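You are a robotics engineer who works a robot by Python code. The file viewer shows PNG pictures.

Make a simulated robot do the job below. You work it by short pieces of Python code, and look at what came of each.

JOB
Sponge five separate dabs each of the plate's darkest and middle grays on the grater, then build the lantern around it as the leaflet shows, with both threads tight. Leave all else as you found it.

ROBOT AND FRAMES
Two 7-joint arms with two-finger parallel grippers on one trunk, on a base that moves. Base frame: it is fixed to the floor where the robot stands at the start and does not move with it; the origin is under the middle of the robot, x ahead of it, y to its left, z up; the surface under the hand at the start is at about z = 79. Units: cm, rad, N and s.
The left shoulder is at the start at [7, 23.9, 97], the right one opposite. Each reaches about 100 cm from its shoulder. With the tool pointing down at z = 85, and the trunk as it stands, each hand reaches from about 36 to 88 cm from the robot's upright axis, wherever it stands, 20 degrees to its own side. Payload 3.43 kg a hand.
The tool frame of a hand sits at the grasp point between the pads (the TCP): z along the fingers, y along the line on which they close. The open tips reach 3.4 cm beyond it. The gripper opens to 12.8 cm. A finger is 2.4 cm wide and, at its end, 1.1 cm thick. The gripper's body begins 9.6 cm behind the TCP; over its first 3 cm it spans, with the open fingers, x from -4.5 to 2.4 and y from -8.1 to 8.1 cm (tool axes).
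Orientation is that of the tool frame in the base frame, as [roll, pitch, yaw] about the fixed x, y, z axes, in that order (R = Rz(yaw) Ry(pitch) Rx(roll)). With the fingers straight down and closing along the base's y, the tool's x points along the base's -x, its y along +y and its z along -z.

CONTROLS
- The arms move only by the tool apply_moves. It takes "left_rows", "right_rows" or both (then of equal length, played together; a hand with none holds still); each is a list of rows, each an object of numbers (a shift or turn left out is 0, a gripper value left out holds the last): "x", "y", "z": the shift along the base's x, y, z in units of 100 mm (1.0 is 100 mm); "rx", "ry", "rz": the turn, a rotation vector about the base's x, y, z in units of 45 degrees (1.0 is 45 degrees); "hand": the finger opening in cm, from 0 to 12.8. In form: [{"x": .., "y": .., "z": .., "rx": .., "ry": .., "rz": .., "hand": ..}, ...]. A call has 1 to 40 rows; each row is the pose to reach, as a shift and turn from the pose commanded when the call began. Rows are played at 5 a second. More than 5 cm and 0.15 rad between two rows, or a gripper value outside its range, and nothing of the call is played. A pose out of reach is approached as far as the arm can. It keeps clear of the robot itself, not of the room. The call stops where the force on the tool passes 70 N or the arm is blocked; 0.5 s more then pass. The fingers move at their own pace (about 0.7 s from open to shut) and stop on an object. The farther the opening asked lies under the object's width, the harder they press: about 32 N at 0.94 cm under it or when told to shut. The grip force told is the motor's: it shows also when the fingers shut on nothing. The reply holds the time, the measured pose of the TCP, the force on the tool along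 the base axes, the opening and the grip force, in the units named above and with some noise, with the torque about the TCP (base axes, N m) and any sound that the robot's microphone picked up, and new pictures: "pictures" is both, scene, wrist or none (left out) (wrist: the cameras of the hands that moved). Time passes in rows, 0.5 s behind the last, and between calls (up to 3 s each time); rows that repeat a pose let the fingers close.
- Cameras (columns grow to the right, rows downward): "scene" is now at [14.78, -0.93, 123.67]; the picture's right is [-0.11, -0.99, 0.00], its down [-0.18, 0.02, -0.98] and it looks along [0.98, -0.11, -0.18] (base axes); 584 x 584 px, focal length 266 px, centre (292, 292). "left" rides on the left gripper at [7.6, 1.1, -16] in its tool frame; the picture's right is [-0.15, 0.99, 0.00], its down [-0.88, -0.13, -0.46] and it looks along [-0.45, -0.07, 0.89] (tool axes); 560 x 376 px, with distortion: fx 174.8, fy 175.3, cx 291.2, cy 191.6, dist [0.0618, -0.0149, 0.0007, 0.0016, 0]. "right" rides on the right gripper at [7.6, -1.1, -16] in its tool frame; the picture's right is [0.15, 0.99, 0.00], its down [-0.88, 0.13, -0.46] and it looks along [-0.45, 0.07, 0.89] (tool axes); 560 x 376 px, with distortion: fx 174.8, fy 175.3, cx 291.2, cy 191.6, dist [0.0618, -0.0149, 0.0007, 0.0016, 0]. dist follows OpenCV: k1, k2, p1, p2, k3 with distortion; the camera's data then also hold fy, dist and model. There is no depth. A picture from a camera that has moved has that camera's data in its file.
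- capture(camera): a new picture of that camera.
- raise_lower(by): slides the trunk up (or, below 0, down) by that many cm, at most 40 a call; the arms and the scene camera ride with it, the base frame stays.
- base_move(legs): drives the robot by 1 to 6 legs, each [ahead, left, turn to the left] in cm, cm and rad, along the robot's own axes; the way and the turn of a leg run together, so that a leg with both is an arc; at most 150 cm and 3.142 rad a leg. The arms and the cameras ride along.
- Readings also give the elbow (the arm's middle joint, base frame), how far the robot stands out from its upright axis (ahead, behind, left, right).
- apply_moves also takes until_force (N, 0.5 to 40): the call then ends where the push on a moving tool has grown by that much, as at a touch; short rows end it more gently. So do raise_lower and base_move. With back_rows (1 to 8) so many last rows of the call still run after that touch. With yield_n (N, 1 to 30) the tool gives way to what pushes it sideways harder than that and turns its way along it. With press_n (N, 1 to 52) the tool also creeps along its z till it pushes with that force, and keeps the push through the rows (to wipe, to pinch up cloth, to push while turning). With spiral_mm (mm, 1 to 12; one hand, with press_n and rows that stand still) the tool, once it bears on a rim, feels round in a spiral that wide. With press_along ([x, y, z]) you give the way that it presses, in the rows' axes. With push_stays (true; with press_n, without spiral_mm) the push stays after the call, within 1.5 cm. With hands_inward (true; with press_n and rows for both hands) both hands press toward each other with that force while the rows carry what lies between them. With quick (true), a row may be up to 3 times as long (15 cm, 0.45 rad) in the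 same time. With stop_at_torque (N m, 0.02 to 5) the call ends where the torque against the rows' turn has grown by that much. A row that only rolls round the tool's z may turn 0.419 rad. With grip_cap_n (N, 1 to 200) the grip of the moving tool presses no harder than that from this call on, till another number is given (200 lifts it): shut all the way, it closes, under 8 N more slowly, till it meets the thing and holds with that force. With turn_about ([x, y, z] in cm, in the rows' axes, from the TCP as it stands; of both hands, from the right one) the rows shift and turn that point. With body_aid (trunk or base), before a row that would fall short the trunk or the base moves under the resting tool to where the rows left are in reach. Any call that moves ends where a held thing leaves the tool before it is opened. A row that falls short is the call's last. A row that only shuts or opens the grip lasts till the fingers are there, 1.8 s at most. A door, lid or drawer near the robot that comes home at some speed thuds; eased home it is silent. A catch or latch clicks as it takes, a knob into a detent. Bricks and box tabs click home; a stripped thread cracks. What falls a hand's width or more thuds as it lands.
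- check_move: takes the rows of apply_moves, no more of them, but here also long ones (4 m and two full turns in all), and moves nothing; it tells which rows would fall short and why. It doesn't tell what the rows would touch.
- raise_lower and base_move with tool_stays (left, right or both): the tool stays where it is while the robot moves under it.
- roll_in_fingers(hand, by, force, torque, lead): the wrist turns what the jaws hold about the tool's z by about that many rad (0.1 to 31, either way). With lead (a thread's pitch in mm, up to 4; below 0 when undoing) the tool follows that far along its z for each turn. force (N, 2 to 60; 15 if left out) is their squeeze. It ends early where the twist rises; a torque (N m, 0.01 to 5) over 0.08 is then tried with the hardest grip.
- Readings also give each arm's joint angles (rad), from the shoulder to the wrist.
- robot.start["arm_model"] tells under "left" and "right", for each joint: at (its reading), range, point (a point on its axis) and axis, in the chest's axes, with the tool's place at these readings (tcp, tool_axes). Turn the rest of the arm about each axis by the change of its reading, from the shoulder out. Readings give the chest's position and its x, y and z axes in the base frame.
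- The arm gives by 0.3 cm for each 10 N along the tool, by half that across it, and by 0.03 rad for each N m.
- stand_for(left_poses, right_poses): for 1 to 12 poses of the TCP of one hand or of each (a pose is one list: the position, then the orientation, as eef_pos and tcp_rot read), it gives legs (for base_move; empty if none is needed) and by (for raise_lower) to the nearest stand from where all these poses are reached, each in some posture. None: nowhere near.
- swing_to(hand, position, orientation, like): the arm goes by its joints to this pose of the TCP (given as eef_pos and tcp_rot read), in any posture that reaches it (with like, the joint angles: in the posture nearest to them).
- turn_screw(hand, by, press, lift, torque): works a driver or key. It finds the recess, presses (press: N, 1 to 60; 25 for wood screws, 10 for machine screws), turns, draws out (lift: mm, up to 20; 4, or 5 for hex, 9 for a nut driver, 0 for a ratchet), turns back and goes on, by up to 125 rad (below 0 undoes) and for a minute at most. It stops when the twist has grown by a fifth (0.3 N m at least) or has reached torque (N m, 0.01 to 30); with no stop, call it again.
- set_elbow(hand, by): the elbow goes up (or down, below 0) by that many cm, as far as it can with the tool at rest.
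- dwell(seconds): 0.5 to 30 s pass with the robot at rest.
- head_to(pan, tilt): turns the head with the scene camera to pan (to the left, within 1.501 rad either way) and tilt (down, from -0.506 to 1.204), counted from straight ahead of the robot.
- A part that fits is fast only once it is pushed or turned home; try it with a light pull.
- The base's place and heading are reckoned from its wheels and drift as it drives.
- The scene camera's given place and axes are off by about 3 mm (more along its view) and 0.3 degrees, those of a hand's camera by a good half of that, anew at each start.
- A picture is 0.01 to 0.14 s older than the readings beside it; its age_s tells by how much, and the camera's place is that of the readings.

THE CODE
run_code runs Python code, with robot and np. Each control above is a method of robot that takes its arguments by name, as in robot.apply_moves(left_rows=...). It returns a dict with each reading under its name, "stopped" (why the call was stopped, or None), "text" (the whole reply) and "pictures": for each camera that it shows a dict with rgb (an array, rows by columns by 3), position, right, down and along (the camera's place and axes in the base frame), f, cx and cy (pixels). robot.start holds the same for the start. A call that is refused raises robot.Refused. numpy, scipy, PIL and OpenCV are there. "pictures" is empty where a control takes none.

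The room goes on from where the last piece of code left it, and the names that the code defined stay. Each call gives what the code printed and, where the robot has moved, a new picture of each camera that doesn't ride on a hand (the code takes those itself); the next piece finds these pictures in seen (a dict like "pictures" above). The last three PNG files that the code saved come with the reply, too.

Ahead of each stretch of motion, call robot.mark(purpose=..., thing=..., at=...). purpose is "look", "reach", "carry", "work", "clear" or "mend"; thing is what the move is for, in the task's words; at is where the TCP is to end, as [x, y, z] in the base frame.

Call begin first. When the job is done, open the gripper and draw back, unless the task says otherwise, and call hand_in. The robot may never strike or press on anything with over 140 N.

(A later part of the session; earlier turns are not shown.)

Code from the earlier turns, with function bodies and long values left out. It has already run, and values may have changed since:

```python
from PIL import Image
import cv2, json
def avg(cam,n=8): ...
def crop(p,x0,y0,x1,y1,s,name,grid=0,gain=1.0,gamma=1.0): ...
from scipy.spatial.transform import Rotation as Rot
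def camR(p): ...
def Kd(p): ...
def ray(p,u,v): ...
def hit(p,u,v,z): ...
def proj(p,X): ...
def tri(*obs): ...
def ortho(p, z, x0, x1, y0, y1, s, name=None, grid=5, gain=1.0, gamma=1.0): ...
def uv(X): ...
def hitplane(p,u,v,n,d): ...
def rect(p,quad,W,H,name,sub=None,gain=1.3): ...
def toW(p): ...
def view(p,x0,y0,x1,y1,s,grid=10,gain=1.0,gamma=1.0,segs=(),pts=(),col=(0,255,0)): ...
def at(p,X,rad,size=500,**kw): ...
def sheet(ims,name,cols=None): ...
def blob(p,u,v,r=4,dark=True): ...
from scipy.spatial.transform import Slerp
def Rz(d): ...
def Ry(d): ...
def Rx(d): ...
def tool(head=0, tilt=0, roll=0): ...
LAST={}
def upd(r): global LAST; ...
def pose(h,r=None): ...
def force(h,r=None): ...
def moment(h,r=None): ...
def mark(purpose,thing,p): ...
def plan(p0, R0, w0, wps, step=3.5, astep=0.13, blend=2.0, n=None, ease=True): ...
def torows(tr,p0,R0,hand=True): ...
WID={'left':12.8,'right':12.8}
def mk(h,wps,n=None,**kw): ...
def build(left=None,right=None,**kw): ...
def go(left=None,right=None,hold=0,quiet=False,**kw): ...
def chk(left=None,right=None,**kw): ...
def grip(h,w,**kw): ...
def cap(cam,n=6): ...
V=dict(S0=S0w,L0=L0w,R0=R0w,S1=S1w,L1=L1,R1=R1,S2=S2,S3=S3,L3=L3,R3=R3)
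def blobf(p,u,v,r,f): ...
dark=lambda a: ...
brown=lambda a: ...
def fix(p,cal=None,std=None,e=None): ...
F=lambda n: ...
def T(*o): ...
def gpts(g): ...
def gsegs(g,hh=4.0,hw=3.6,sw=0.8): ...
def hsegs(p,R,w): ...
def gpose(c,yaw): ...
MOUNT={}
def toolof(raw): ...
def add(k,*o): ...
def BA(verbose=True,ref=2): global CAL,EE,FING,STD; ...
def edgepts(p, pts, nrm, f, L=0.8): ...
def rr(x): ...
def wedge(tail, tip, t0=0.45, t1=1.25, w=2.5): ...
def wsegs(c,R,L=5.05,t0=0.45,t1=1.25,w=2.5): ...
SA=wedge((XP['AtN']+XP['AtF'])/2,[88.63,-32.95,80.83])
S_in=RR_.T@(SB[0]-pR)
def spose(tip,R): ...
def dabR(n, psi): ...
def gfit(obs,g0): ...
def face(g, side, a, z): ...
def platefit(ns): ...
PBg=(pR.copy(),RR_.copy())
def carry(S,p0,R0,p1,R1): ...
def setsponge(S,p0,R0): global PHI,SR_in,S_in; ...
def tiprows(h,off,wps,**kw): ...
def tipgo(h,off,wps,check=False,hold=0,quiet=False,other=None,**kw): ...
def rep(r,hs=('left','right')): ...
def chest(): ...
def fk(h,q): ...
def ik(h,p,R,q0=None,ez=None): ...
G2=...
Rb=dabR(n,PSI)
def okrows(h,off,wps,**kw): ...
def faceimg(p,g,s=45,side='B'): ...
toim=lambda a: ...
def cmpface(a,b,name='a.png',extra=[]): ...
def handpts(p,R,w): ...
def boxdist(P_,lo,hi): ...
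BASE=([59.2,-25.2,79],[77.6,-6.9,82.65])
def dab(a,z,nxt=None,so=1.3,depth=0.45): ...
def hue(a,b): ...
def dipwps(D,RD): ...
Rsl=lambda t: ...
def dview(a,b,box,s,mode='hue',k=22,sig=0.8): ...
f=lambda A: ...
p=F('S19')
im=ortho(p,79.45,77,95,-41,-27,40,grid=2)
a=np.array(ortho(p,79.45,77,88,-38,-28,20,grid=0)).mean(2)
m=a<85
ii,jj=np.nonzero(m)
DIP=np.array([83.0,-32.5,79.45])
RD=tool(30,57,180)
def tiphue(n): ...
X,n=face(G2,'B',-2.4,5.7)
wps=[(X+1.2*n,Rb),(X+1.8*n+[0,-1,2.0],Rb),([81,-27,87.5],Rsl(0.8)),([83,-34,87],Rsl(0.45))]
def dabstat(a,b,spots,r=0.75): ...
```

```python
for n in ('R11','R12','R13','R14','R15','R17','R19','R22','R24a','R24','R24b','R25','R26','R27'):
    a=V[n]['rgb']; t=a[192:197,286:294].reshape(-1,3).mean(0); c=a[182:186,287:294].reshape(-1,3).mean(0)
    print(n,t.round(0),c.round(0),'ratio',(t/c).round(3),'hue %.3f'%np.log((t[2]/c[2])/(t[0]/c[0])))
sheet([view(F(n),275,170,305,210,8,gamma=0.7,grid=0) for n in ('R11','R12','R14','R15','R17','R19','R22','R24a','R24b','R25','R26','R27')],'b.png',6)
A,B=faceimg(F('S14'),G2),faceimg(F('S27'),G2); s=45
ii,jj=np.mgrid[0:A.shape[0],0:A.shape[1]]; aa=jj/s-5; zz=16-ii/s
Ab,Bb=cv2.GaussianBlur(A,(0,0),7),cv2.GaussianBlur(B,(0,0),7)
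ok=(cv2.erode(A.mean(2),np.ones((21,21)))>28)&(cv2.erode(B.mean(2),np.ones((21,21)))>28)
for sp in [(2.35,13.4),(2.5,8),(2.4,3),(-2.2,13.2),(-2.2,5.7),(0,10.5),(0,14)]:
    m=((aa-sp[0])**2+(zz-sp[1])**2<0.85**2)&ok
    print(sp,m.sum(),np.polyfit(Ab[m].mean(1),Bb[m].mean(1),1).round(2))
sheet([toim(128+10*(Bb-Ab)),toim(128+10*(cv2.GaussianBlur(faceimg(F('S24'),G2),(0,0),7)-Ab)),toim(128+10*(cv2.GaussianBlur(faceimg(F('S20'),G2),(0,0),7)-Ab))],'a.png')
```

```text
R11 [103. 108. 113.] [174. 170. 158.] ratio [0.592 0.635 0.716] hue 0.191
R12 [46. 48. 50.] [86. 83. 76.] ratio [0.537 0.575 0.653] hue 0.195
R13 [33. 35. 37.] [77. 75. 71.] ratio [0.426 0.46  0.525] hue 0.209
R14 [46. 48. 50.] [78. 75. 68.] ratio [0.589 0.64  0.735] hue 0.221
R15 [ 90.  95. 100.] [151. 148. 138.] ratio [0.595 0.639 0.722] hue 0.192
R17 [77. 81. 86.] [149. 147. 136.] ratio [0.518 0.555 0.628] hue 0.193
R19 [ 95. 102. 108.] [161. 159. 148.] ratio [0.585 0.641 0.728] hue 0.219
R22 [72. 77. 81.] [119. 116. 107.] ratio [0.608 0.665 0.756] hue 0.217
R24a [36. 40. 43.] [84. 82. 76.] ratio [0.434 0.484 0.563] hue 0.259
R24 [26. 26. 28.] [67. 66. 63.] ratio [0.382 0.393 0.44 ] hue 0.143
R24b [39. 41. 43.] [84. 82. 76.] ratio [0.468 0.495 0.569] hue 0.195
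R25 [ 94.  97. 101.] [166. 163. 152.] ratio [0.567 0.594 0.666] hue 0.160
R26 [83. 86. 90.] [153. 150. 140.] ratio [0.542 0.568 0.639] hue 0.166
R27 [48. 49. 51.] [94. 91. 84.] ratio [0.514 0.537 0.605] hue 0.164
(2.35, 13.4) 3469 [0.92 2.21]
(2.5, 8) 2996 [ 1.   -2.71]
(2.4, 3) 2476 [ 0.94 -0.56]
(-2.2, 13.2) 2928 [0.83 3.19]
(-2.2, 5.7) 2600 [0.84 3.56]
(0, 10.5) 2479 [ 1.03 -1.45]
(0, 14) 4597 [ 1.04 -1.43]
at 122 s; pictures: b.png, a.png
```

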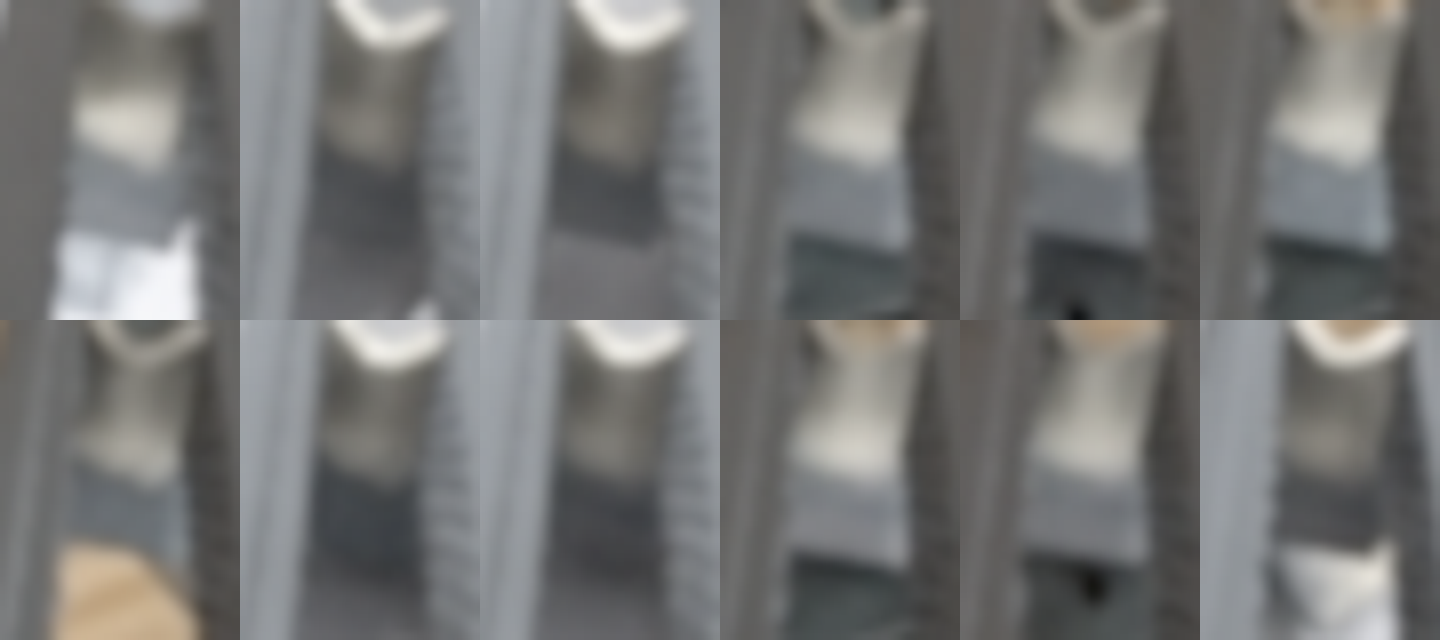

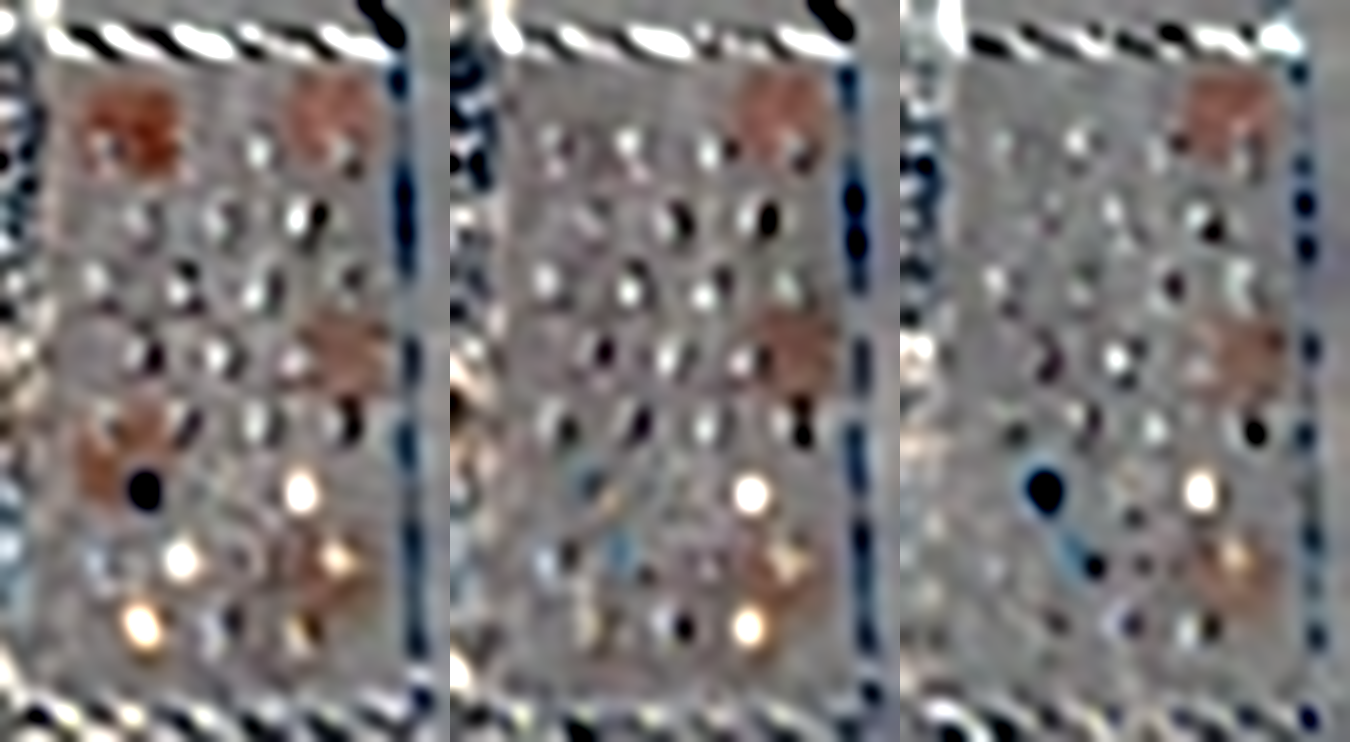

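```python
Rback=Rz(9)@PBg[1]; tailpt=np.array([95.8,-40.7,0])
Pback=Rz(9)@(PBg[0]-tailpt)+tailpt+[-0.25,0.55,0.3]
rw=[([91,-39,90],Slerp([0,1],Rot.from_matrix([pose('right')[1],Rback]))(0.75).as_matrix()),(Pback+[0,0,2.5],Rback),(Pback+[0,0,0.8],Rback)]
b=build(right=rw+[(Pback,Rback)],blend=0.8); t=robot.check_move(**b)['text']; print(t)
if 'every row' in t:
    mark('carry','dark sponge',Pback)
    r=go(right=rw,blend=0.8)
    p0,R0_=pose('right')
    tr=[(Pback+[0,0,z],Rback,w) for z,w in [(0.4,1.6),(0.1,1.6),(0,1.6),(0,2.1),(0,2.6),(0,3.2),(0.3,3.6),(1.5,3.8),(3,4)]]
    mark('clear','dark sponge',Pback+[0,0,3])
    r=upd(robot.apply_moves(right_rows=torows(tr,p0,R0_))); rep(r,'right'); WID['right']=4
    V['R28']=cap('right'); V['S28']=cap('scene')
    platefit(['S28','R28'])
    sg=wsegs(*SA,t0=0.15)
    sheet([at(F('R28'),[91,-37,81],8,700,segs=sg),at(F('S28'),[91,-37,81],8,700,segs=sg),at(F('R28'),[90,-31,81.7],4,700,gamma=1.3),at(F('S28'),[90,-31,81.7],4.5,700,gain=1.3)],'a.png',2)
```

```text
every row is in reach
right t 126.3 p [ 94.65 -40.5   85.  ] z [-0.093  0.006 -0.996] xhead -175.2 F [-0.8 -0.1  0. ]  M [-0.01  0.    0.02] w 1.57 g 1.0 elb [ 66. -56. 111.] q [ 1.57  0.37 -1.64  0.95 -1.48  1.58  0.49]
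right t 128.7 p [ 94.41 -40.34  87.36] z [-0.091 -0.004 -0.996] xhead -175.8 F [ 0.3 -0.3 -0.4]  M [-0.   -0.02  0.03] w 3.98 g 0.0 elb [ 66. -56. 112.] q [ 1.6   0.38 -1.64  0.97 -1.47  1.61  0.52]
plate [ 84.406 -38.718  80.527  -0.003  -0.   ] 0.05193471411743644
at 129 s; pictures: scene, a.png
```

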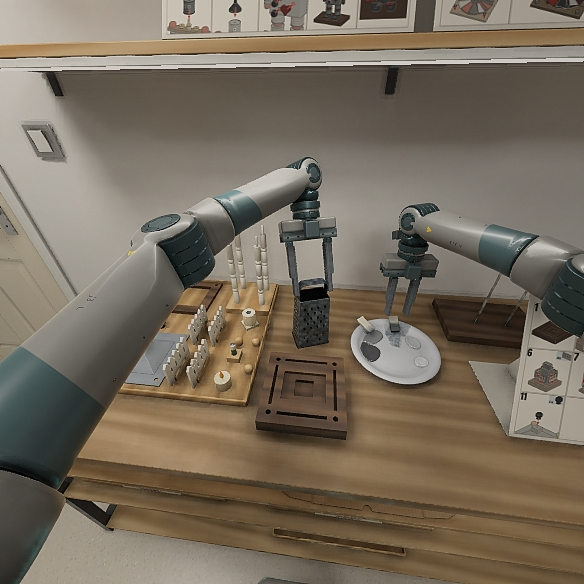

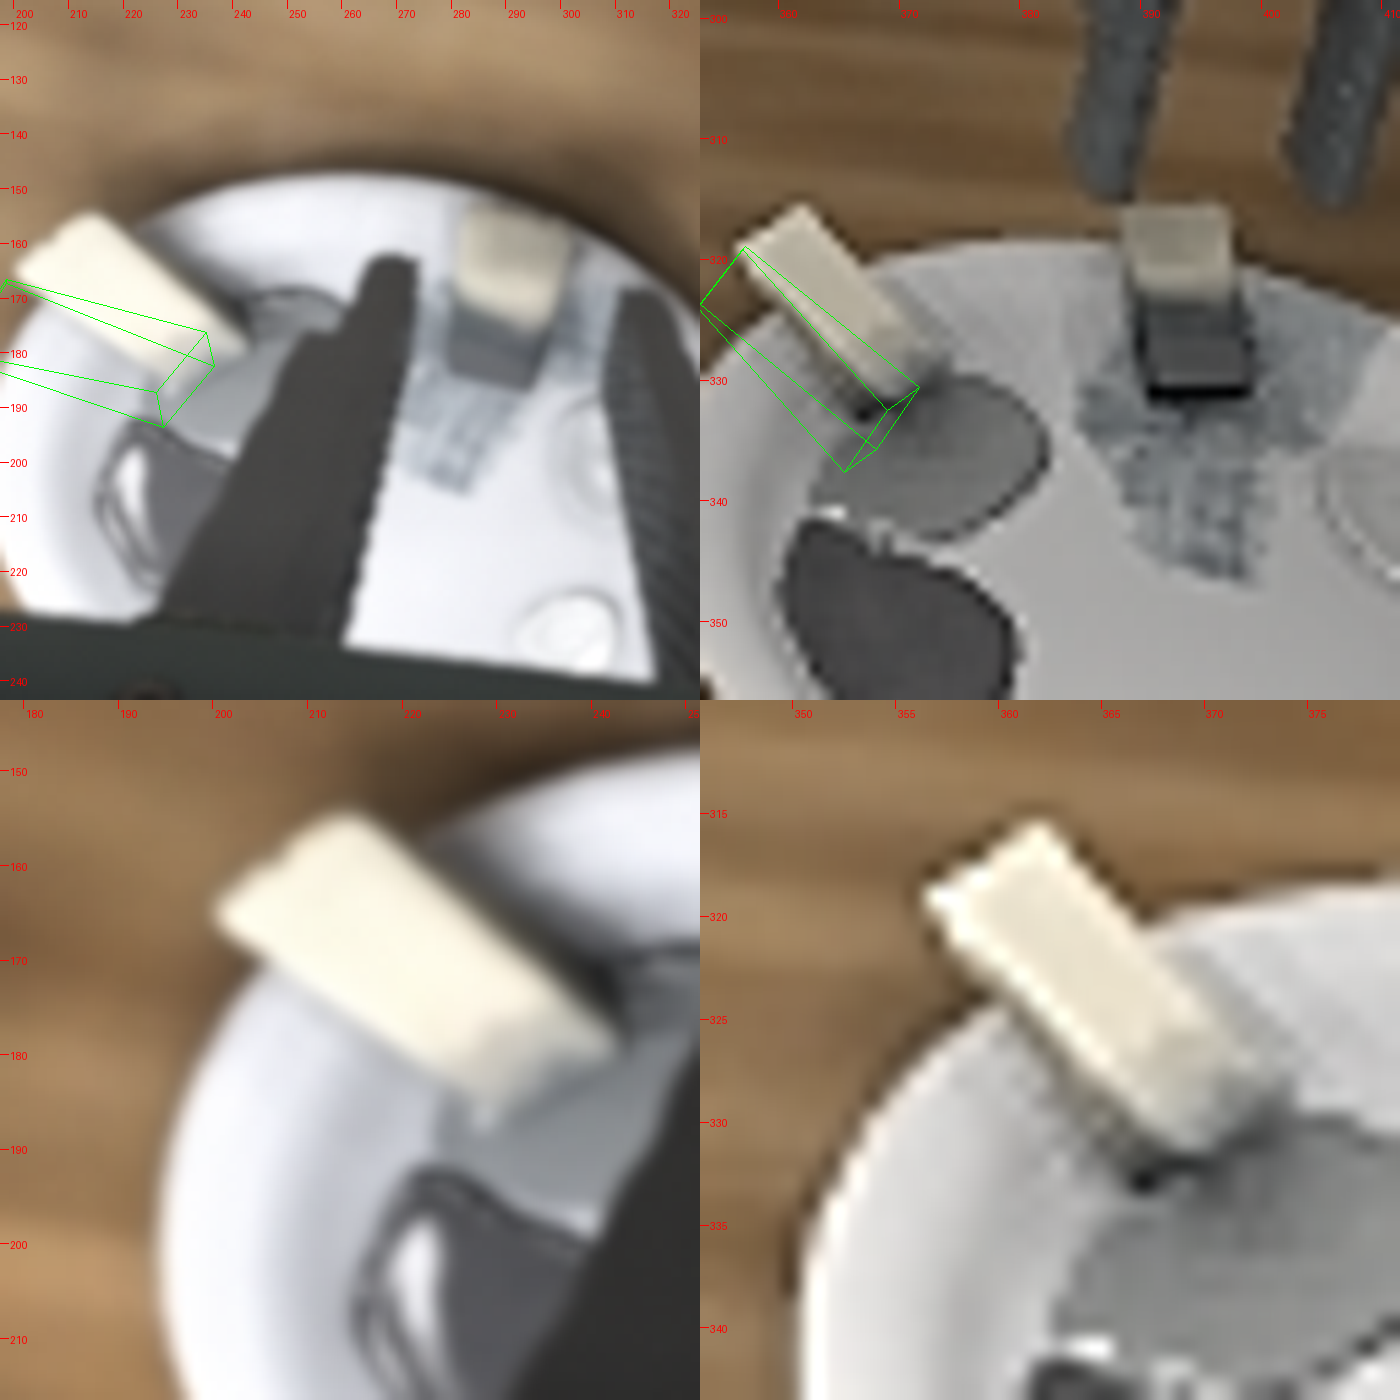

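```python
c=[T(('R28',199.8,164.5),('S28',356.2,319)),T(('R28',214,153.5),('S28',361.8,315.2)),T(('R28',228,188),('S28',368.8,332)),T(('R28',243.5,179.5),('S28',374.7,328))]
print(c)
tailA=(c[0][0]+c[1][0])/2; tipA=(c[2][0]+c[3][0])/2
SA=wedge(tailA,tipA,t0=0.15); d=tipA-tailA; hA=np.degrees(np.arctan2(d[1],d[0])); print(hA,tailA,tipA,np.linalg.norm(tailA[:2]-[84.4,-38.7]),np.linalg.norm(d))
def hand_all(p,R,w,h):
    P_=[handpts(p,R,w)]
    g=np.array([[x,y,z] for x in (-4.5,-1,2.6) for y in np.linspace(-7.5,7.5,7) for z in (-12.6,-15.5)]); P_.append(p+g@R.T)
    g=np.array([[x,y,z] for x in (-2.2,0,2.2) for y in (-2.2,0,2.2) for z in (-2.2,0,2.2)])+MOUNT[h][0]+[0.6,0,-0.8]; P_.append(p+g@R.T)
    g=np.array([[5.5*np.cos(a),5.5*np.sin(a),z] for a in np.linspace(0,6.28,12) for z in (-18,-21,-24,-28)]); P_.append(p+g@R.T)
    return np.vstack(P_)
from scipy.spatial import cKDTree
def mind(A,B): return round(float(cKDTree(A).query(B)[0].min()),1)
HL=hand_all(*pose('left'),7.3,'left')
for tl in (0,5,10):
    RA=tool(hA,tl); EA=np.r_[tailA[:2]+1.3*d[:2]/np.linalg.norm(d[:2]),81.1]; PA=EA-3.35*RA[:,2]
    HR=hand_all(PA+[0,0,3],RA,4,'right'); print(tl,mind(HL,HR),mind(HL,hand_all(PA,RA,4,'right')),mind(np.array(list(gpts(G2).values())),hand_all(PA,RA,4,'right')),HR[:,0].max(),ik('right',PA,RA))
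print(pose('left'),fk('left',LAST['left_joint angles'])[2][3:6], chest()[0])
```

```text
[(array([ 92.25, -29.37,  82.42]), [[-1.1, -0.4], [0.4, 0.2]]), (array([ 94.1 , -31.1 ,  82.48]), [[-0.9, -0.4], [0.3, 0.1]]), (array([ 88.72, -32.59,  81.14]), [[0.4, 0.2], [-0.2, -0.1]]), (array([ 90.57, -34.52,  81.09]), [[-0.1, -0.1], [0.1, 0.0]])]
-136.75596297383967 [ 93.175 -30.235  82.45 ] [ 89.645 -33.555  81.115] 12.192491541928577 5.0264823684163105
0 1.5 2.4 3.8 100.53688939091984 (array([ 1.56,  0.32, -1.64,  1.14, -1.55,  1.5 ,  0.07]), array([ 67., -54., 110.]), array([ 92., -31., 108.]), np.float64(0.0))
5 1.3 1.5 3.9 101.9251117290698 (array([ 1.56,  0.25, -1.66,  1.02, -1.53,  1.57,  0.02]), array([ 68., -51., 111.]), array([ 94., -30., 108.]), np.float64(0.0))
10 1.3 1.1 3.4 103.24511244716183 (array([ 1.56,  0.17, -1.68,  0.88, -1.51,  1.65, -0.04]), array([ 68., -47., 111.]), array([ 96., -28., 108.]), np.float64(0.0))
(array([ 87.4  , -15.989,  98.25 ]), array([[ 0.845,  0.353, -0.401],
       [ 0.318, -0.936, -0.154],
       [-0.43 ,  0.002, -0.903]])) [array([ 68.161,   5.095, 114.661]), array([ 78.598,   1.185, 116.205]), array([ 96.494, -12.551, 120.092])] [ 18.788 -19.569 111.21 ]
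at 129 s; pictures: none, as the robot has not moved
```

```python
pL,RL=pose('left')
G_in=RL.T@(np.array([G2[0],G2[1],G2[3]])-pL); GR_in=RL.T@Rz(G2[2])
def face(g,side,a,z):
    cx,cy,yaw,z0,Hh,wb,db,wt,dt=g; f=z/Hh
    if side=='F': yaw=yaw+180; side='B'
    if side=='B': p=[(db+(dt-db)*f)/2,a,z]; n=np.array([1,0,(db-dt)/2/Hh])
    else: p=[a,-(wb+(wt-wb)*f)/2,z]; n=np.array([0,-1,(wb-wt)/2/Hh])
    return np.array([cx,cy,z0])+Rz(yaw)@p, Rz(yaw)@n/np.linalg.norm(n)
RA=tool(hA,7); PA=EA-3.35*RA[:,2]
for gy in (10,0,-15):
    g=G2.copy(); g[:3]=[89.0,-13.8,gy]
    lp=gpose([g[0],g[1],g[3]],gy); HL=hand_all(*lp,7.3,'left')
    print('yaw',gy,'pick',mind(HL,hand_all(PA+[0,0,3],RA,4,'right')),mind(np.array(list(gpts(g).values())),hand_all(PA,RA,4,'right')),'posts',mind(HL,np.array([[97,-0.6,z] for z in range(85,106)])),ik('left',*lp,q0=[1.7,.2,-1.5,1.2,1.4,-1.5,0.9]))
    for psi in (28,40,50):
        o=[]
        for a,z in [(2.2,13),(-2.2,11),(-2.2,9),(-2.3,4),(2.3,3)]:
            X,n=face(g,'F',a,z); R=dabR(n,psi); HR=np.vstack([hand_all(*spose(X+so*n,R),1.6,'right') for so in (-0.5,1.3)]); o.append((mind(HL,HR),round(float(boxdist(HR,*BASE)),1)))
        print('  ',psi,o,ik('right',*spose(X,R),q0=[1.5,.7,-1.8,2,-1.8,.6,-1.5],ez=115)[0])
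```

```text
yaw 10 pick 2.9 5.2 posts 10.6 (array([ 1.7 ,  0.34, -1.53,  1.64,  1.25, -1.6 ,  1.44]), array([ 66.,  16., 117.]), array([ 79., -16., 120.]), np.float64(0.0))
   28 [(0.6, 8.6), (0.7, 6.5), (0.8, 4.7), (2.9, 1.8), (5.8, 1.9)] [ 1.7   0.47 -1.99  1.93 -2.16  0.69 -1.36]
   40 [(0.7, 8.4), (0.7, 6.3), (1.9, 4.5), (5.6, 1.3), (5.9, 1.5)] [ 1.71  0.53 -2.08  1.93 -2.33  0.42 -1.15]
   50 [(0.9, 8.3), (1.3, 6.1), (2.7, 4.4), (5.9, 0.9), (6.2, 1.0)] [ 1.72  0.55 -2.18  1.91 -2.82  0.23 -0.6 ]
yaw 0 pick 2.8 5.3 posts 10.3 (array([ 1.69,  0.39, -1.51,  1.67,  1.26, -1.53,  1.27]), array([ 66.,  17., 116.]), array([ 78., -14., 120.]), np.float64(0.0))
   28 [(0.6, 8.3), (0.7, 6.5), (0.8, 4.8), (2.9, 1.6), (5.8, 0.8)] [ 1.7   0.41 -1.98  1.98 -2.3   0.85 -1.05]
   40 [(0.7, 8.2), (0.7, 6.3), (1.9, 4.6), (5.6, 1.0), (5.9, 0.4)] [ 1.71  0.47 -2.08  2.01 -2.56  0.63 -0.76]
   50 [(0.9, 8.1), (1.3, 6.2), (2.7, 4.6), (5.9, 0.7), (6.2, 0.1)] [ 1.72  0.49 -2.18  2.01 -2.95  0.5  -0.34]
yaw -15 pick 3.6 4.6 posts 9.2 (array([ 1.67,  0.44, -1.49,  1.69,  1.3 , -1.43,  0.99]), array([ 65.,  20., 116.]), array([ 79., -11., 120.]), np.float64(0.0))
   28 [(0.6, 8.1), (0.7, 6.8), (0.8, 5.1), (2.9, 1.6), (5.8, 0.4)] [ 1.69  0.28 -1.96  1.98 -2.35  1.09 -0.72]
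   40 [(0.7, 8.0), (0.7, 6.7), (1.9, 5.1), (5.6, 1.0), (5.9, 0.0)] [ 1.7   0.34 -2.06  2.05 -2.62  0.96 -0.43]
   50 [(0.9, 7.9), (1.3, 6.7), (2.7, 5.1), (5.9, 0.7), (6.2, 0.0)] [ 1.71  0.36 -2.16  2.08 -2.92  0.89 -0.13]
at 129 s; pictures: none, as the robot has not moved
```

```python
posts=np.array([[u,v,z] for z in range(85,106) for u in (97,104.6) for v in (-0.6,7)])
for gy in (-60,-70,-85):
    g=G2.copy(); g[:3]=[89.5,-15.0,gy]
    lp=gpose([g[0],g[1],g[3]],gy); HL=hand_all(*lp,7.3,'left')
    print('yaw',gy,'pick',mind(HL,hand_all(PA+[0,0,3],RA,4,'right')),mind(np.array(list(gpts(g).values())),hand_all(PA,RA,4,'right')),'posts',mind(HL,posts),ik('left',*lp,q0=[1.7,.2,-1.5,1.2,1.4,-1.5,0.]))
    for psi in (28,40,50):
        o=[]
        for a,z in [(-1.1,13.5),(1.1,13.5),(1.2,10.5),(-1.4,5.5),(-1.5,2.8),(1.5,2.8)]:
            X,n=face(g,'R',a,z); R=dabR(n,psi); HR=np.vstack([hand_all(*spose(X+so*n,R),1.6,'right') for so in (-0.5,1.3)]); o.append((mind(HL,HR),round(float(boxdist(HR,*BASE)),1)))
        print('  ',psi,o,ik('right',*spose(X,R),q0=[1.5,.7,-1.8,2,-1.8,.6,-1.5],ez=115)[0])
print([mind(hand_all(*gpose([88.5,-15.5,G2[3]+1],y),7.3,'left'),posts) for y in range(-160,-60,10)])
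print([mind(hand_all(*gpose([88.5,-15.5,G2[3]+1],y),7.3,'left'),hand_all(*pose('right'),4,'right')) for y in range(-160,-60,10)])
```

```text
yaw -60 pick 4.7 4.3 posts 6.0 (array([ 1.57,  0.47, -1.34,  1.52,  1.56, -1.35, -0.01]), array([ 65.,  21., 112.]), array([ 84.,  -6., 120.]), np.float64(0.0))
   28 [(1.8, 8.9), (1.2, 9.4), (2.9, 7.0), (3.6, 2.5), (4.0, 1.1), (4.3, 2.5)] [ 1.71  0.56 -2.02  1.8  -1.55  0.49 -2.3 ]
   40 [(1.7, 8.7), (1.0, 9.1), (3.1, 6.7), (3.6, 2.6), (4.4, 1.3), (4.9, 2.7)] [ 1.72  0.58 -2.12  1.73 -0.93  0.33 -2.81]
   50 [(1.6, 8.5), (0.8, 9.0), (3.2, 6.5), (4.6, 2.5), (4.7, 1.4), (6.1, 2.9)] [ 1.72  0.57 -2.22  1.66 -0.14  0.34 -3.51]
yaw -70 pick 5.3 5.0 posts 5.8 (array([ 1.56,  0.46, -1.31,  1.45,  1.63, -1.38, -0.24]), array([ 65.,  20., 112.]), array([ 86.,  -5., 120.]), np.float64(0.0))
   28 [(1.8, 8.7), (1.2, 8.9), (2.9, 6.3), (3.6, 2.2), (4.0, 0.9), (4.3, 1.8)] [ 1.71  0.54 -2.01  1.9  -1.96  0.56 -1.74]
   40 [(1.7, 8.4), (1.0, 8.7), (3.1, 6.0), (3.6, 2.1), (4.4, 0.9), (4.9, 1.8)] [ 1.72  0.58 -2.11  1.86 -1.8   0.28 -1.82]
   50 [(1.6, 8.3), (0.8, 8.6), (3.2, 5.9), (4.6, 2.0), (4.7, 0.7), (6.1, 1.7)] [ 1.72  0.59 -2.2   1.82 -0.84  0.07 -2.72]
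yaw -85 pick 6.4 6.1 posts 6.1 (array([ 1.54,  0.42, -1.27,  1.33,  1.71, -1.47, -0.58]), array([ 66.,  19., 111.]), array([ 89.,  -4., 120.]), np.float64(0.0))
   28 [(1.8, 8.5), (1.2, 8.5), (2.9, 5.7), (3.6, 1.8), (4.0, 0.2), (4.3, 0.4)] [ 1.7   0.46 -2.    2.   -2.29  0.78 -1.15]
   40 [(1.7, 8.3), (1.0, 8.3), (3.1, 5.5), (3.6, 1.6), (4.4, 0.0), (4.9, 0.1)] [ 1.71  0.51 -2.1   2.01 -2.54  0.54 -0.87]
   50 [(1.6, 8.2), (0.8, 8.3), (3.2, 5.4), (4.6, 1.4), (4.7, 0.0), (6.1, 0.0)] [ 1.72  0.54 -2.2   2.   -2.99  0.39 -0.39]
[7.1, 7.1, 5.8, 3.7, 3.2, 3.1, 3.8, 6.0, 7.3, 6.9]
[11.7, 11.9, 12.1, 12.4, 13.0, 13.6, 14.3, 15.0, 15.3, 14.7]
at 129 s; pictures: none, as the robot has not moved
```

```python
GY=-65; GP=np.array([90.2,-15.0,G2[3]])
lw=[gpose([G2[0],G2[1],G2[3]+1.8],G2[2]+4),gpose([88.3,-15.8,G2[3]+2.0],-105),gpose(GP+[0,0,1.6],GY-3),gpose(GP+[0,0,0.3],GY),gpose(GP+[0,0,-0.05],GY)]
RA=tool(hA,7); PA=EA-3.35*RA[:,2]
rw=[(PA+[0,-3,3.5],tool(hA-10,7),4),(PA+[0,0,2.3],RA,3.8)]
b=build(left=lw,right=rw,step=2.5,astep=0.12,blend=0.5); n_=len(b['left_rows'])
tl=plan(*pose('left'),7.3,lw,n=n_,step=2.5,astep=0.12,blend=0.5); tr=plan(*pose('right'),4,rw,n=n_,step=2.5,astep=0.12,blend=0.5)
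dm=[mind(hand_all(*a[:2],7.3,'left'),hand_all(*c[:2],4,'right')) for a,c in zip(tl,tr)]; dp=[mind(hand_all(*a[:2],7.3,'left'),posts) for a in tl]
t=robot.check_move(**b)['text']; print(t,min(dm),min(dp))
if 'every row' in t and min(dm)>3 and min(dp)>2.5:
    mark('reach','middle-gray sponge',rw[-1][0])
    r=go(left=lw,right=rw,step=2.5,astep=0.12,blend=0.5,hold=2)
    V['R29']=cap('right'); V['S29']=cap('scene',20)
    g=G2.copy(); g[:3]=[*GP[:2],GY]
    sg=wsegs(*SA,t0=0.15)
    sheet([at(F('R29'),tailA*.5+tipA*.5,4.5,600,segs=sg,gamma=1.2),at(F('S29'),tailA*.5+tipA*.5,6,600,segs=sg),at(F('S29'),GP+[0,0,9],12,600,gain=1.6,segs=gsegs(g,3.7))],'a.png')
```

```text
every row is in reach 4.6 4.2
left t 133.2 p [ 89.93 -14.64  98.39] z [ 0.173 -0.392 -0.903] xhead -65.7 F [-1.9 -0.9  7.6] Fm [-1.81 -1.    6.04] M [-0.03  0.02 -0.02] w 7.31 g 31.9 elb [ 65.  21. 115.] q [ 1.64  0.47 -1.44  1.46  1.68 -1.29 -0.15]
right t 133.2 p [ 92.42 -30.72  86.84] z [-0.076 -0.085 -0.993] xhead -136.6 F [0.6 0.8 0.9] Fm [-0.15 -0.08  0.05] M [0.04 0.01 0.01] w 4.02 g 0.1 elb [ 68. -50. 112.] q [ 1.6   0.23 -1.65  1.01 -1.52  1.63  0.02]
at 133 s; pictures: scene, a.png
```

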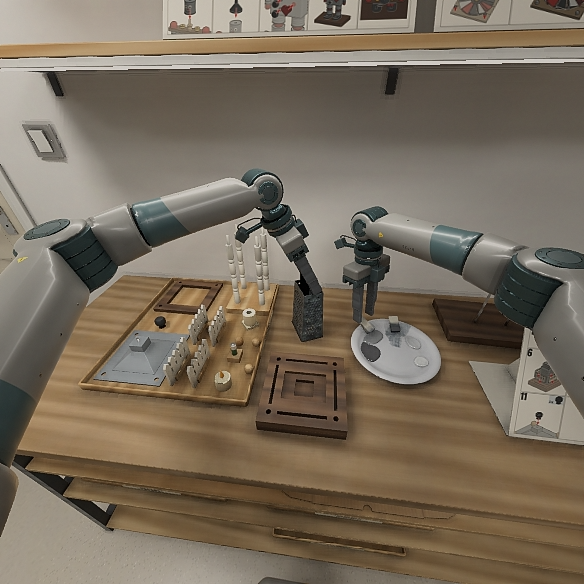

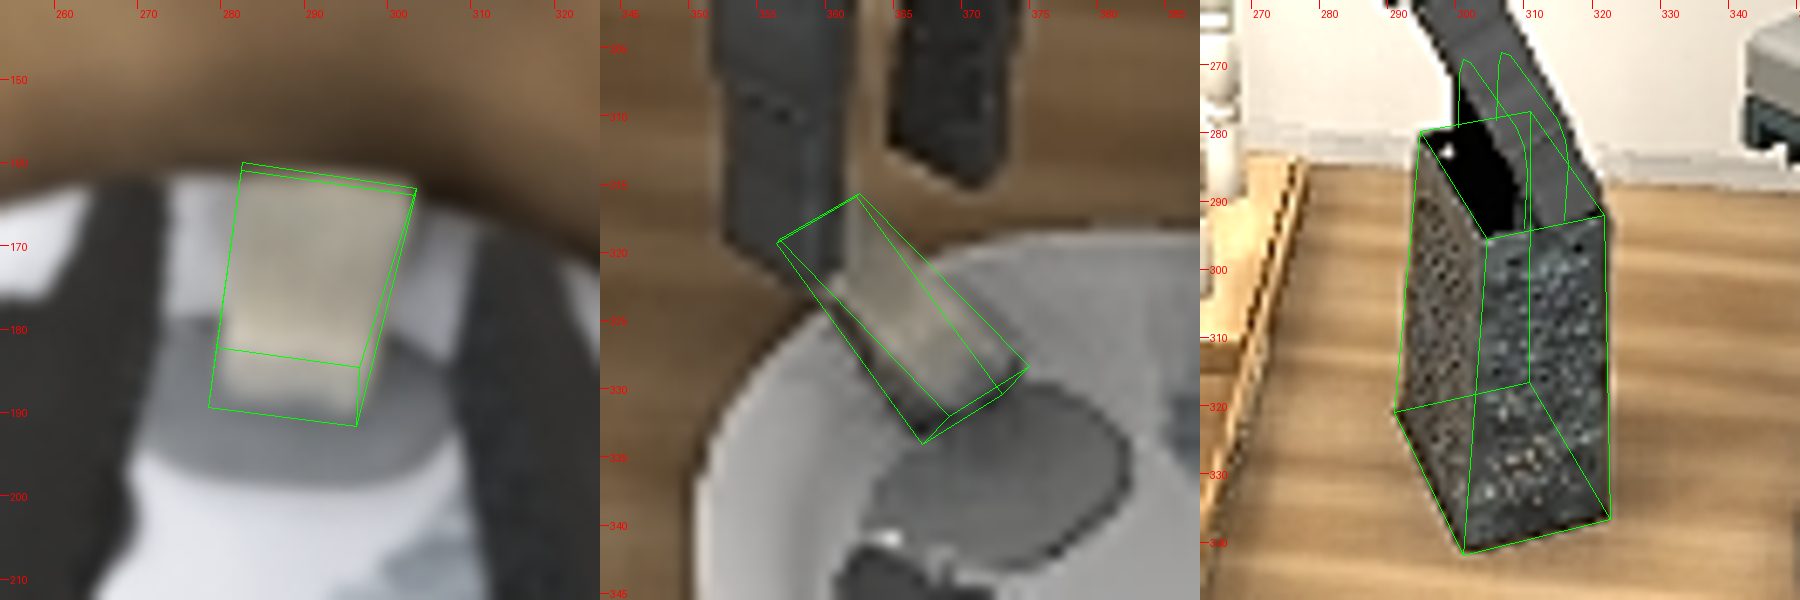

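```python
EA[2]=81.0; PA=EA-3.35*RA[:,2]+0.08*RA[:,1]
mark('reach','middle-gray sponge',PA)
p0,R0_=pose('right')
tr=[(PA+[0,0,z],RA,w) for z,w in [(1.6,3.8),(0.8,3.6),(0.25,3.5),(0,3.4),(0,3.0),(0,2.5),(0,2.05),(0,2.05)]]
r=upd(robot.apply_moves(right_rows=torows(tr,p0,R0_),grip_cap_n=8)); rep(r,'right')
PAg=pose('right')
mark('carry','middle-gray sponge',PAg[0]+[0,0,3])
r=upd(robot.apply_moves(right_rows=[{'z':0.015},{'z':0.03,'hand':1.6},{'z':0.06,'hand':1.6},{'z':0.12},{'z':0.22},{'z':0.3}])); rep(r,'right'); WID['right']=1.6
setsponge(SA,*PAg)
V['R30']=cap('right'); V['S30']=cap('scene',20); platefit(['S30','R30'])
pR,RR_=pose('right'); tip=pR+RR_@S_in; sg=wsegs(tip,RR_@SR_in,t0=0.15)
sheet([at(F('R30'),tip-2*RR_@SR_in[:,2],4.5,600,segs=sg,gamma=0.9),at(F('S30'),tip,6,600,segs=sg),ortho(F('S30'),79.45,81,95,-41,-27,42,grid=2)],'a.png')
```

```text
right t 136.0 p [ 92.72 -31.06  84.33] z [-0.098 -0.081 -0.992] xhead -136.5 F [ 0.   0.6 -0.4] Fm [-0.11  0.19  0.11] M [ 0.01  0.01 -0.02] w 1.87 g 0.5 elb [ 67. -49. 110.] q [ 1.56  0.22 -1.66  0.97 -1.52  1.62 -0.01]
right t 139.1 p [ 92.6  -31.02  87.32] z [-0.098 -0.081 -0.992] xhead -136.5 F [-0.6 -0.1 -0.5]  M [ 0.01 -0.   -0.01] w 1.4 g 1.1 elb [ 68. -50. 112.] q [ 1.6   0.22 -1.65  0.98 -1.5   1.66 -0.  ]
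[-3.27   0.     4.269] 61.075754807806945
plate [ 84.328 -38.686  80.642  -0.004  -0.004] 0.04896654060282568
at 139 s; pictures: scene, a.png
```

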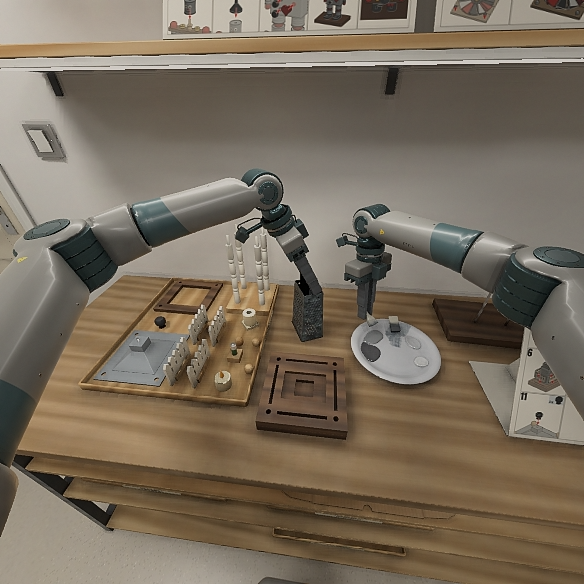

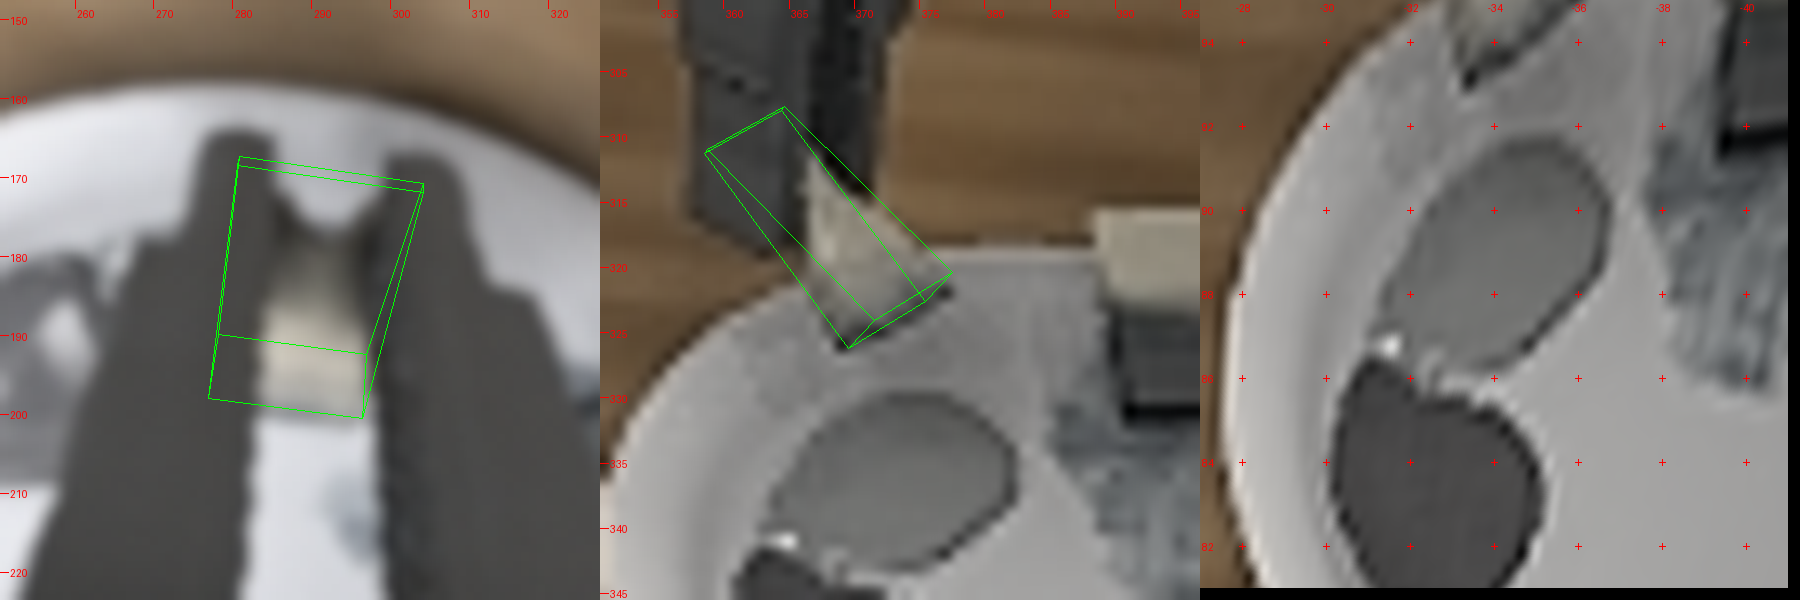

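```python
DIP=np.array([88.8,-34.0,79.45]); RD=tool(34,59.5,180)
Rc=pose('right')[1]; sl=lambda A,B,t:Slerp([0,1],Rot.from_matrix([A,B]))(t).as_matrix()
wps=[([89,-34,83.8],sl(Rc,RD,0.5)),(DIP+[0,0,2.2],RD),(DIP+[0,0,1.2],RD)]
tr=plan(tip,Rc,1.6,wps,blend=0.5); HL=hand_all(*pose('left'),7.3,'left')
print(min(mind(HL,hand_all(*spose(p,R),1.5,'right')) for p,R,w in tr),min(hand_all(*spose(p,R),1.5,'right')[:,2].min() for p,R,w in tr))
if okrows('right',S_in,wps+[(DIP+[0,0,-0.8],RD)],blend=0.5):
    mark('work','middle gray',spose(DIP+[0,0,-0.8],RD)[0])
    r=tipgo('right',S_in,wps,blend=0.5)
    V['R31a']=cap('right'); V['S31a']=cap('scene',20)
    r=tipgo('right',S_in,[(DIP+[0,0,-0.8],RD)],step=0.4,hold=5)
    V['R31']=cap('right'); V['S31']=cap('scene',6)
    r=tipgo('right',S_in,[(DIP+[0,0,1.5],RD)],step=0.4)
    V['R31b']=cap('right'); V['S31b']=cap('scene',20)
    sheet([view(F(n),270,155,315,215,6,gamma=0.6).resize((360,480)) for n in ('R31a','R31','R31b')]+[view(F(n),357,310,393,350,10,gain=1.4) for n in ('S31a','S31','S31b')],'c.png',3)
```

```text
5.1 82.90017238537504
right t 142.1 p [ 87.09 -34.89  85.57] z [ 0.717  0.481 -0.504] xhead -146.5 F [-0.1 -0.1 -0.3]  M [-0.01 -0.03 -0.01] w 1.63 g 1.2 elb [ 52. -75. 100.] q [ 1.14  0.9  -1.39  2.02 -2.6   0.7   0.88]
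right t 144.7 p [ 87.11 -35.33  83.71] z [ 0.713  0.484 -0.507] xhead -145.3 F [-0.4 -0.2  1.8] Fm [ 0.31 -0.02  1.65] M [ 0.   -0.03 -0.03] w 1.63 g 1.0 elb [ 52. -75.  99.] q [ 1.13  0.9  -1.41  2.   -2.64  0.66  0.88]
right t 147.4 p [ 87.24 -35.14  85.95] z [ 0.713  0.482 -0.51 ] xhead -147.1 F [ 0.4 -0.3  0.4]  M [-0.02 -0.03  0.  ] w 1.63 g 1.2 elb [ 52. -75. 100.] q [ 1.17  0.9  -1.4   2.02 -2.58  0.7   0.87]
at 147 s; pictures: scene, c.png
```

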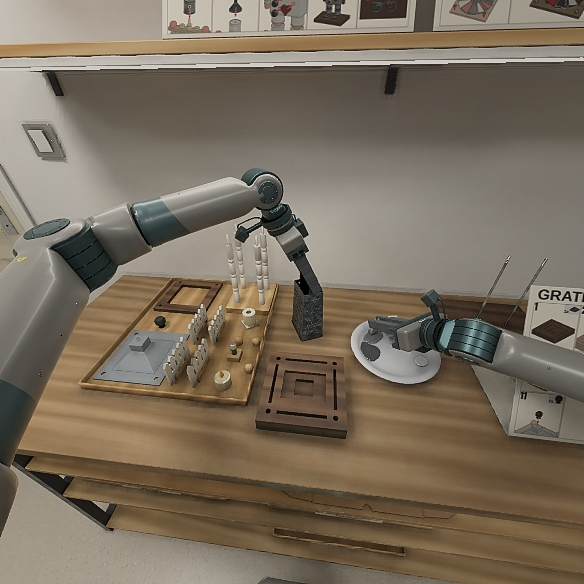

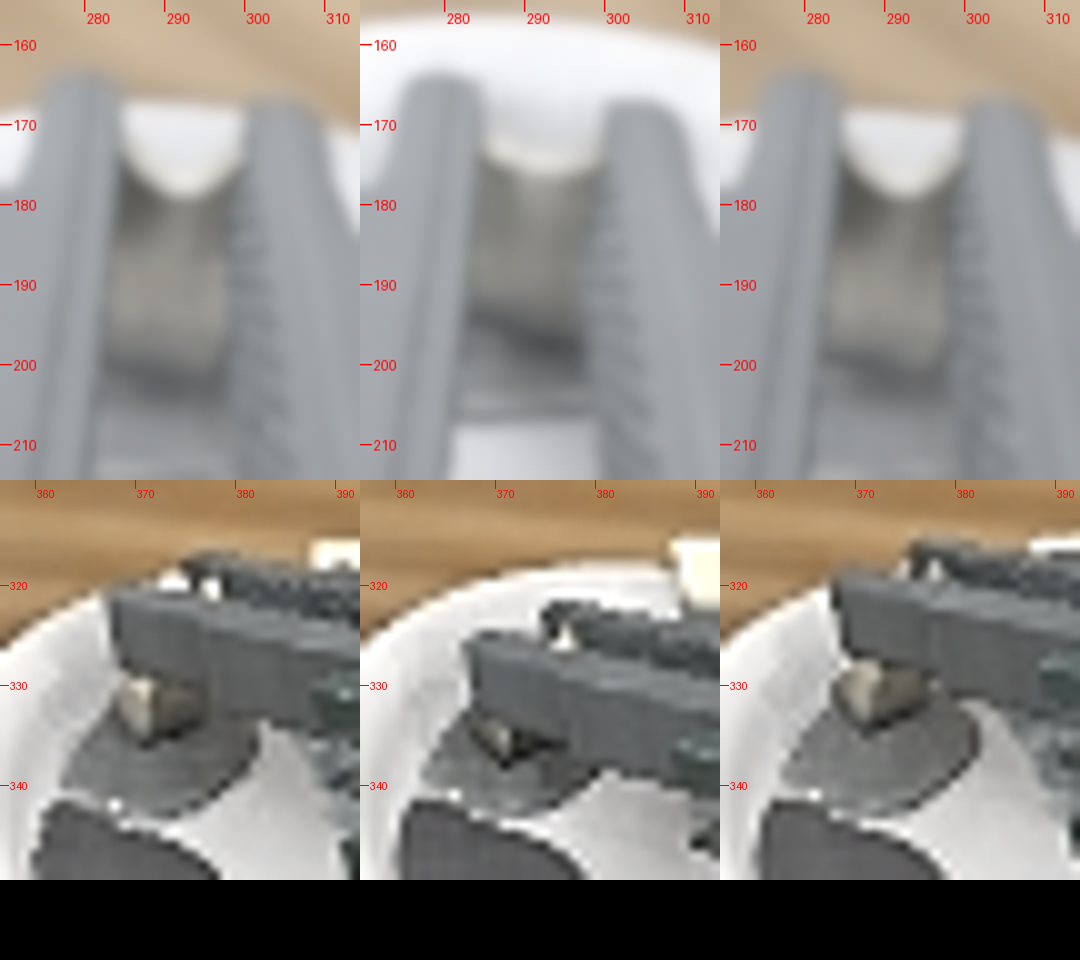

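```python
for n in ('R31a','R31b'):
    a=V[n]['rgb']; print(n,np.array([a[y,287:294].mean(0) for y in range(188,210,2)]).round(1).T)
sheet([toim(128+12*cv2.GaussianBlur(V['R31b']['rgb']-V['R31a']['rgb'],(0,0),0.7)[155:215,270:315]).resize((450,600),Image.BICUBIC),view(F('R31a'),270,155,315,215,10,gain=2),view(F('R31b'),270,155,315,215,10,gain=2)],'a.png')
```

```text
R31a [[104.9 106.6 107.9 105.3  92.5  81.7  63.5  53.   59.2  80.2  97. ]
 [102.4 104.  105.  102.8  91.   81.3  64.3  54.3  60.5  82.2  99.6]
 [ 95.2  96.8  98.5  97.4  87.6  80.5  65.3  56.   62.6  84.5 102.7]]
R31b [[ 97.9 105.2 108.6 104.5  92.3  76.   58.7  56.2  65.9  86.6 101.2]
 [ 95.8 102.4 105.9 102.2  91.3  76.5  60.2  57.9  67.5  88.7 103.5]
 [ 89.5  95.6  99.4  97.1  87.8  75.3  61.   59.4  69.2  91.1 106.5]]
at 147 s; pictures: a.png
```

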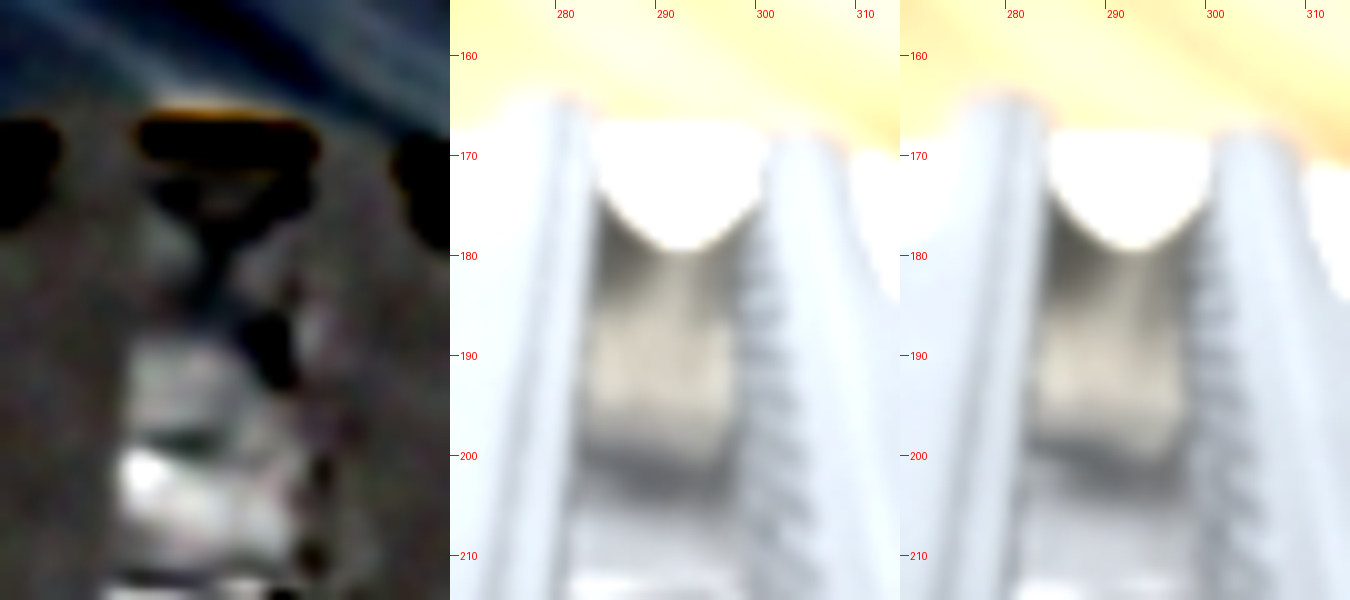

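```python
mark('work','middle gray',spose(DIP+[0,0,-1.05],RD)[0])
r=tipgo('right',S_in,[(DIP+[-0.1,-0.1,-1.08],RD)],step=0.5,hold=5)
V['R32']=cap('right')
r=tipgo('right',S_in,[(DIP+[0,0,1.5],RD)],step=0.45)
V['R32b']=cap('right'); V['S32']=cap('scene',24)
sheet([view(F(n),270,155,315,215,6,gamma=0.6).resize((360,480)) for n in ('R31a','R31b','R32','R32b')],'c.png')
g=G2.copy(); g[:3]=[*GP[:2],GY]
at(F('S32'),GP+[0,0,9],11,1000,gain=1.6).save('a.png')
```

```text
right t 150.1 p [ 86.95 -35.25  83.43] z [ 0.718  0.476 -0.507] xhead -146.1 F [-0.5  0.8  1.4] Fm [-0.32 -0.21  2.28] M [ 0.05 -0.   -0.01] w 1.64 g 0.6 elb [ 52. -75.  99.] q [ 1.12  0.9  -1.41  2.01 -2.66  0.68  0.9 ]
right t 151.9 p [ 87.17 -35.11  85.82] z [ 0.714  0.484 -0.505] xhead -145.6 F [-0.2  0.8 -0.5]  M [-0.01 -0.02 -0.02] w 1.63 g 1.2 elb [ 52. -75. 100.] q [ 1.17  0.9  -1.41  2.02 -2.59  0.69  0.87]
at 152 s; pictures: scene, c.png, a.png
```

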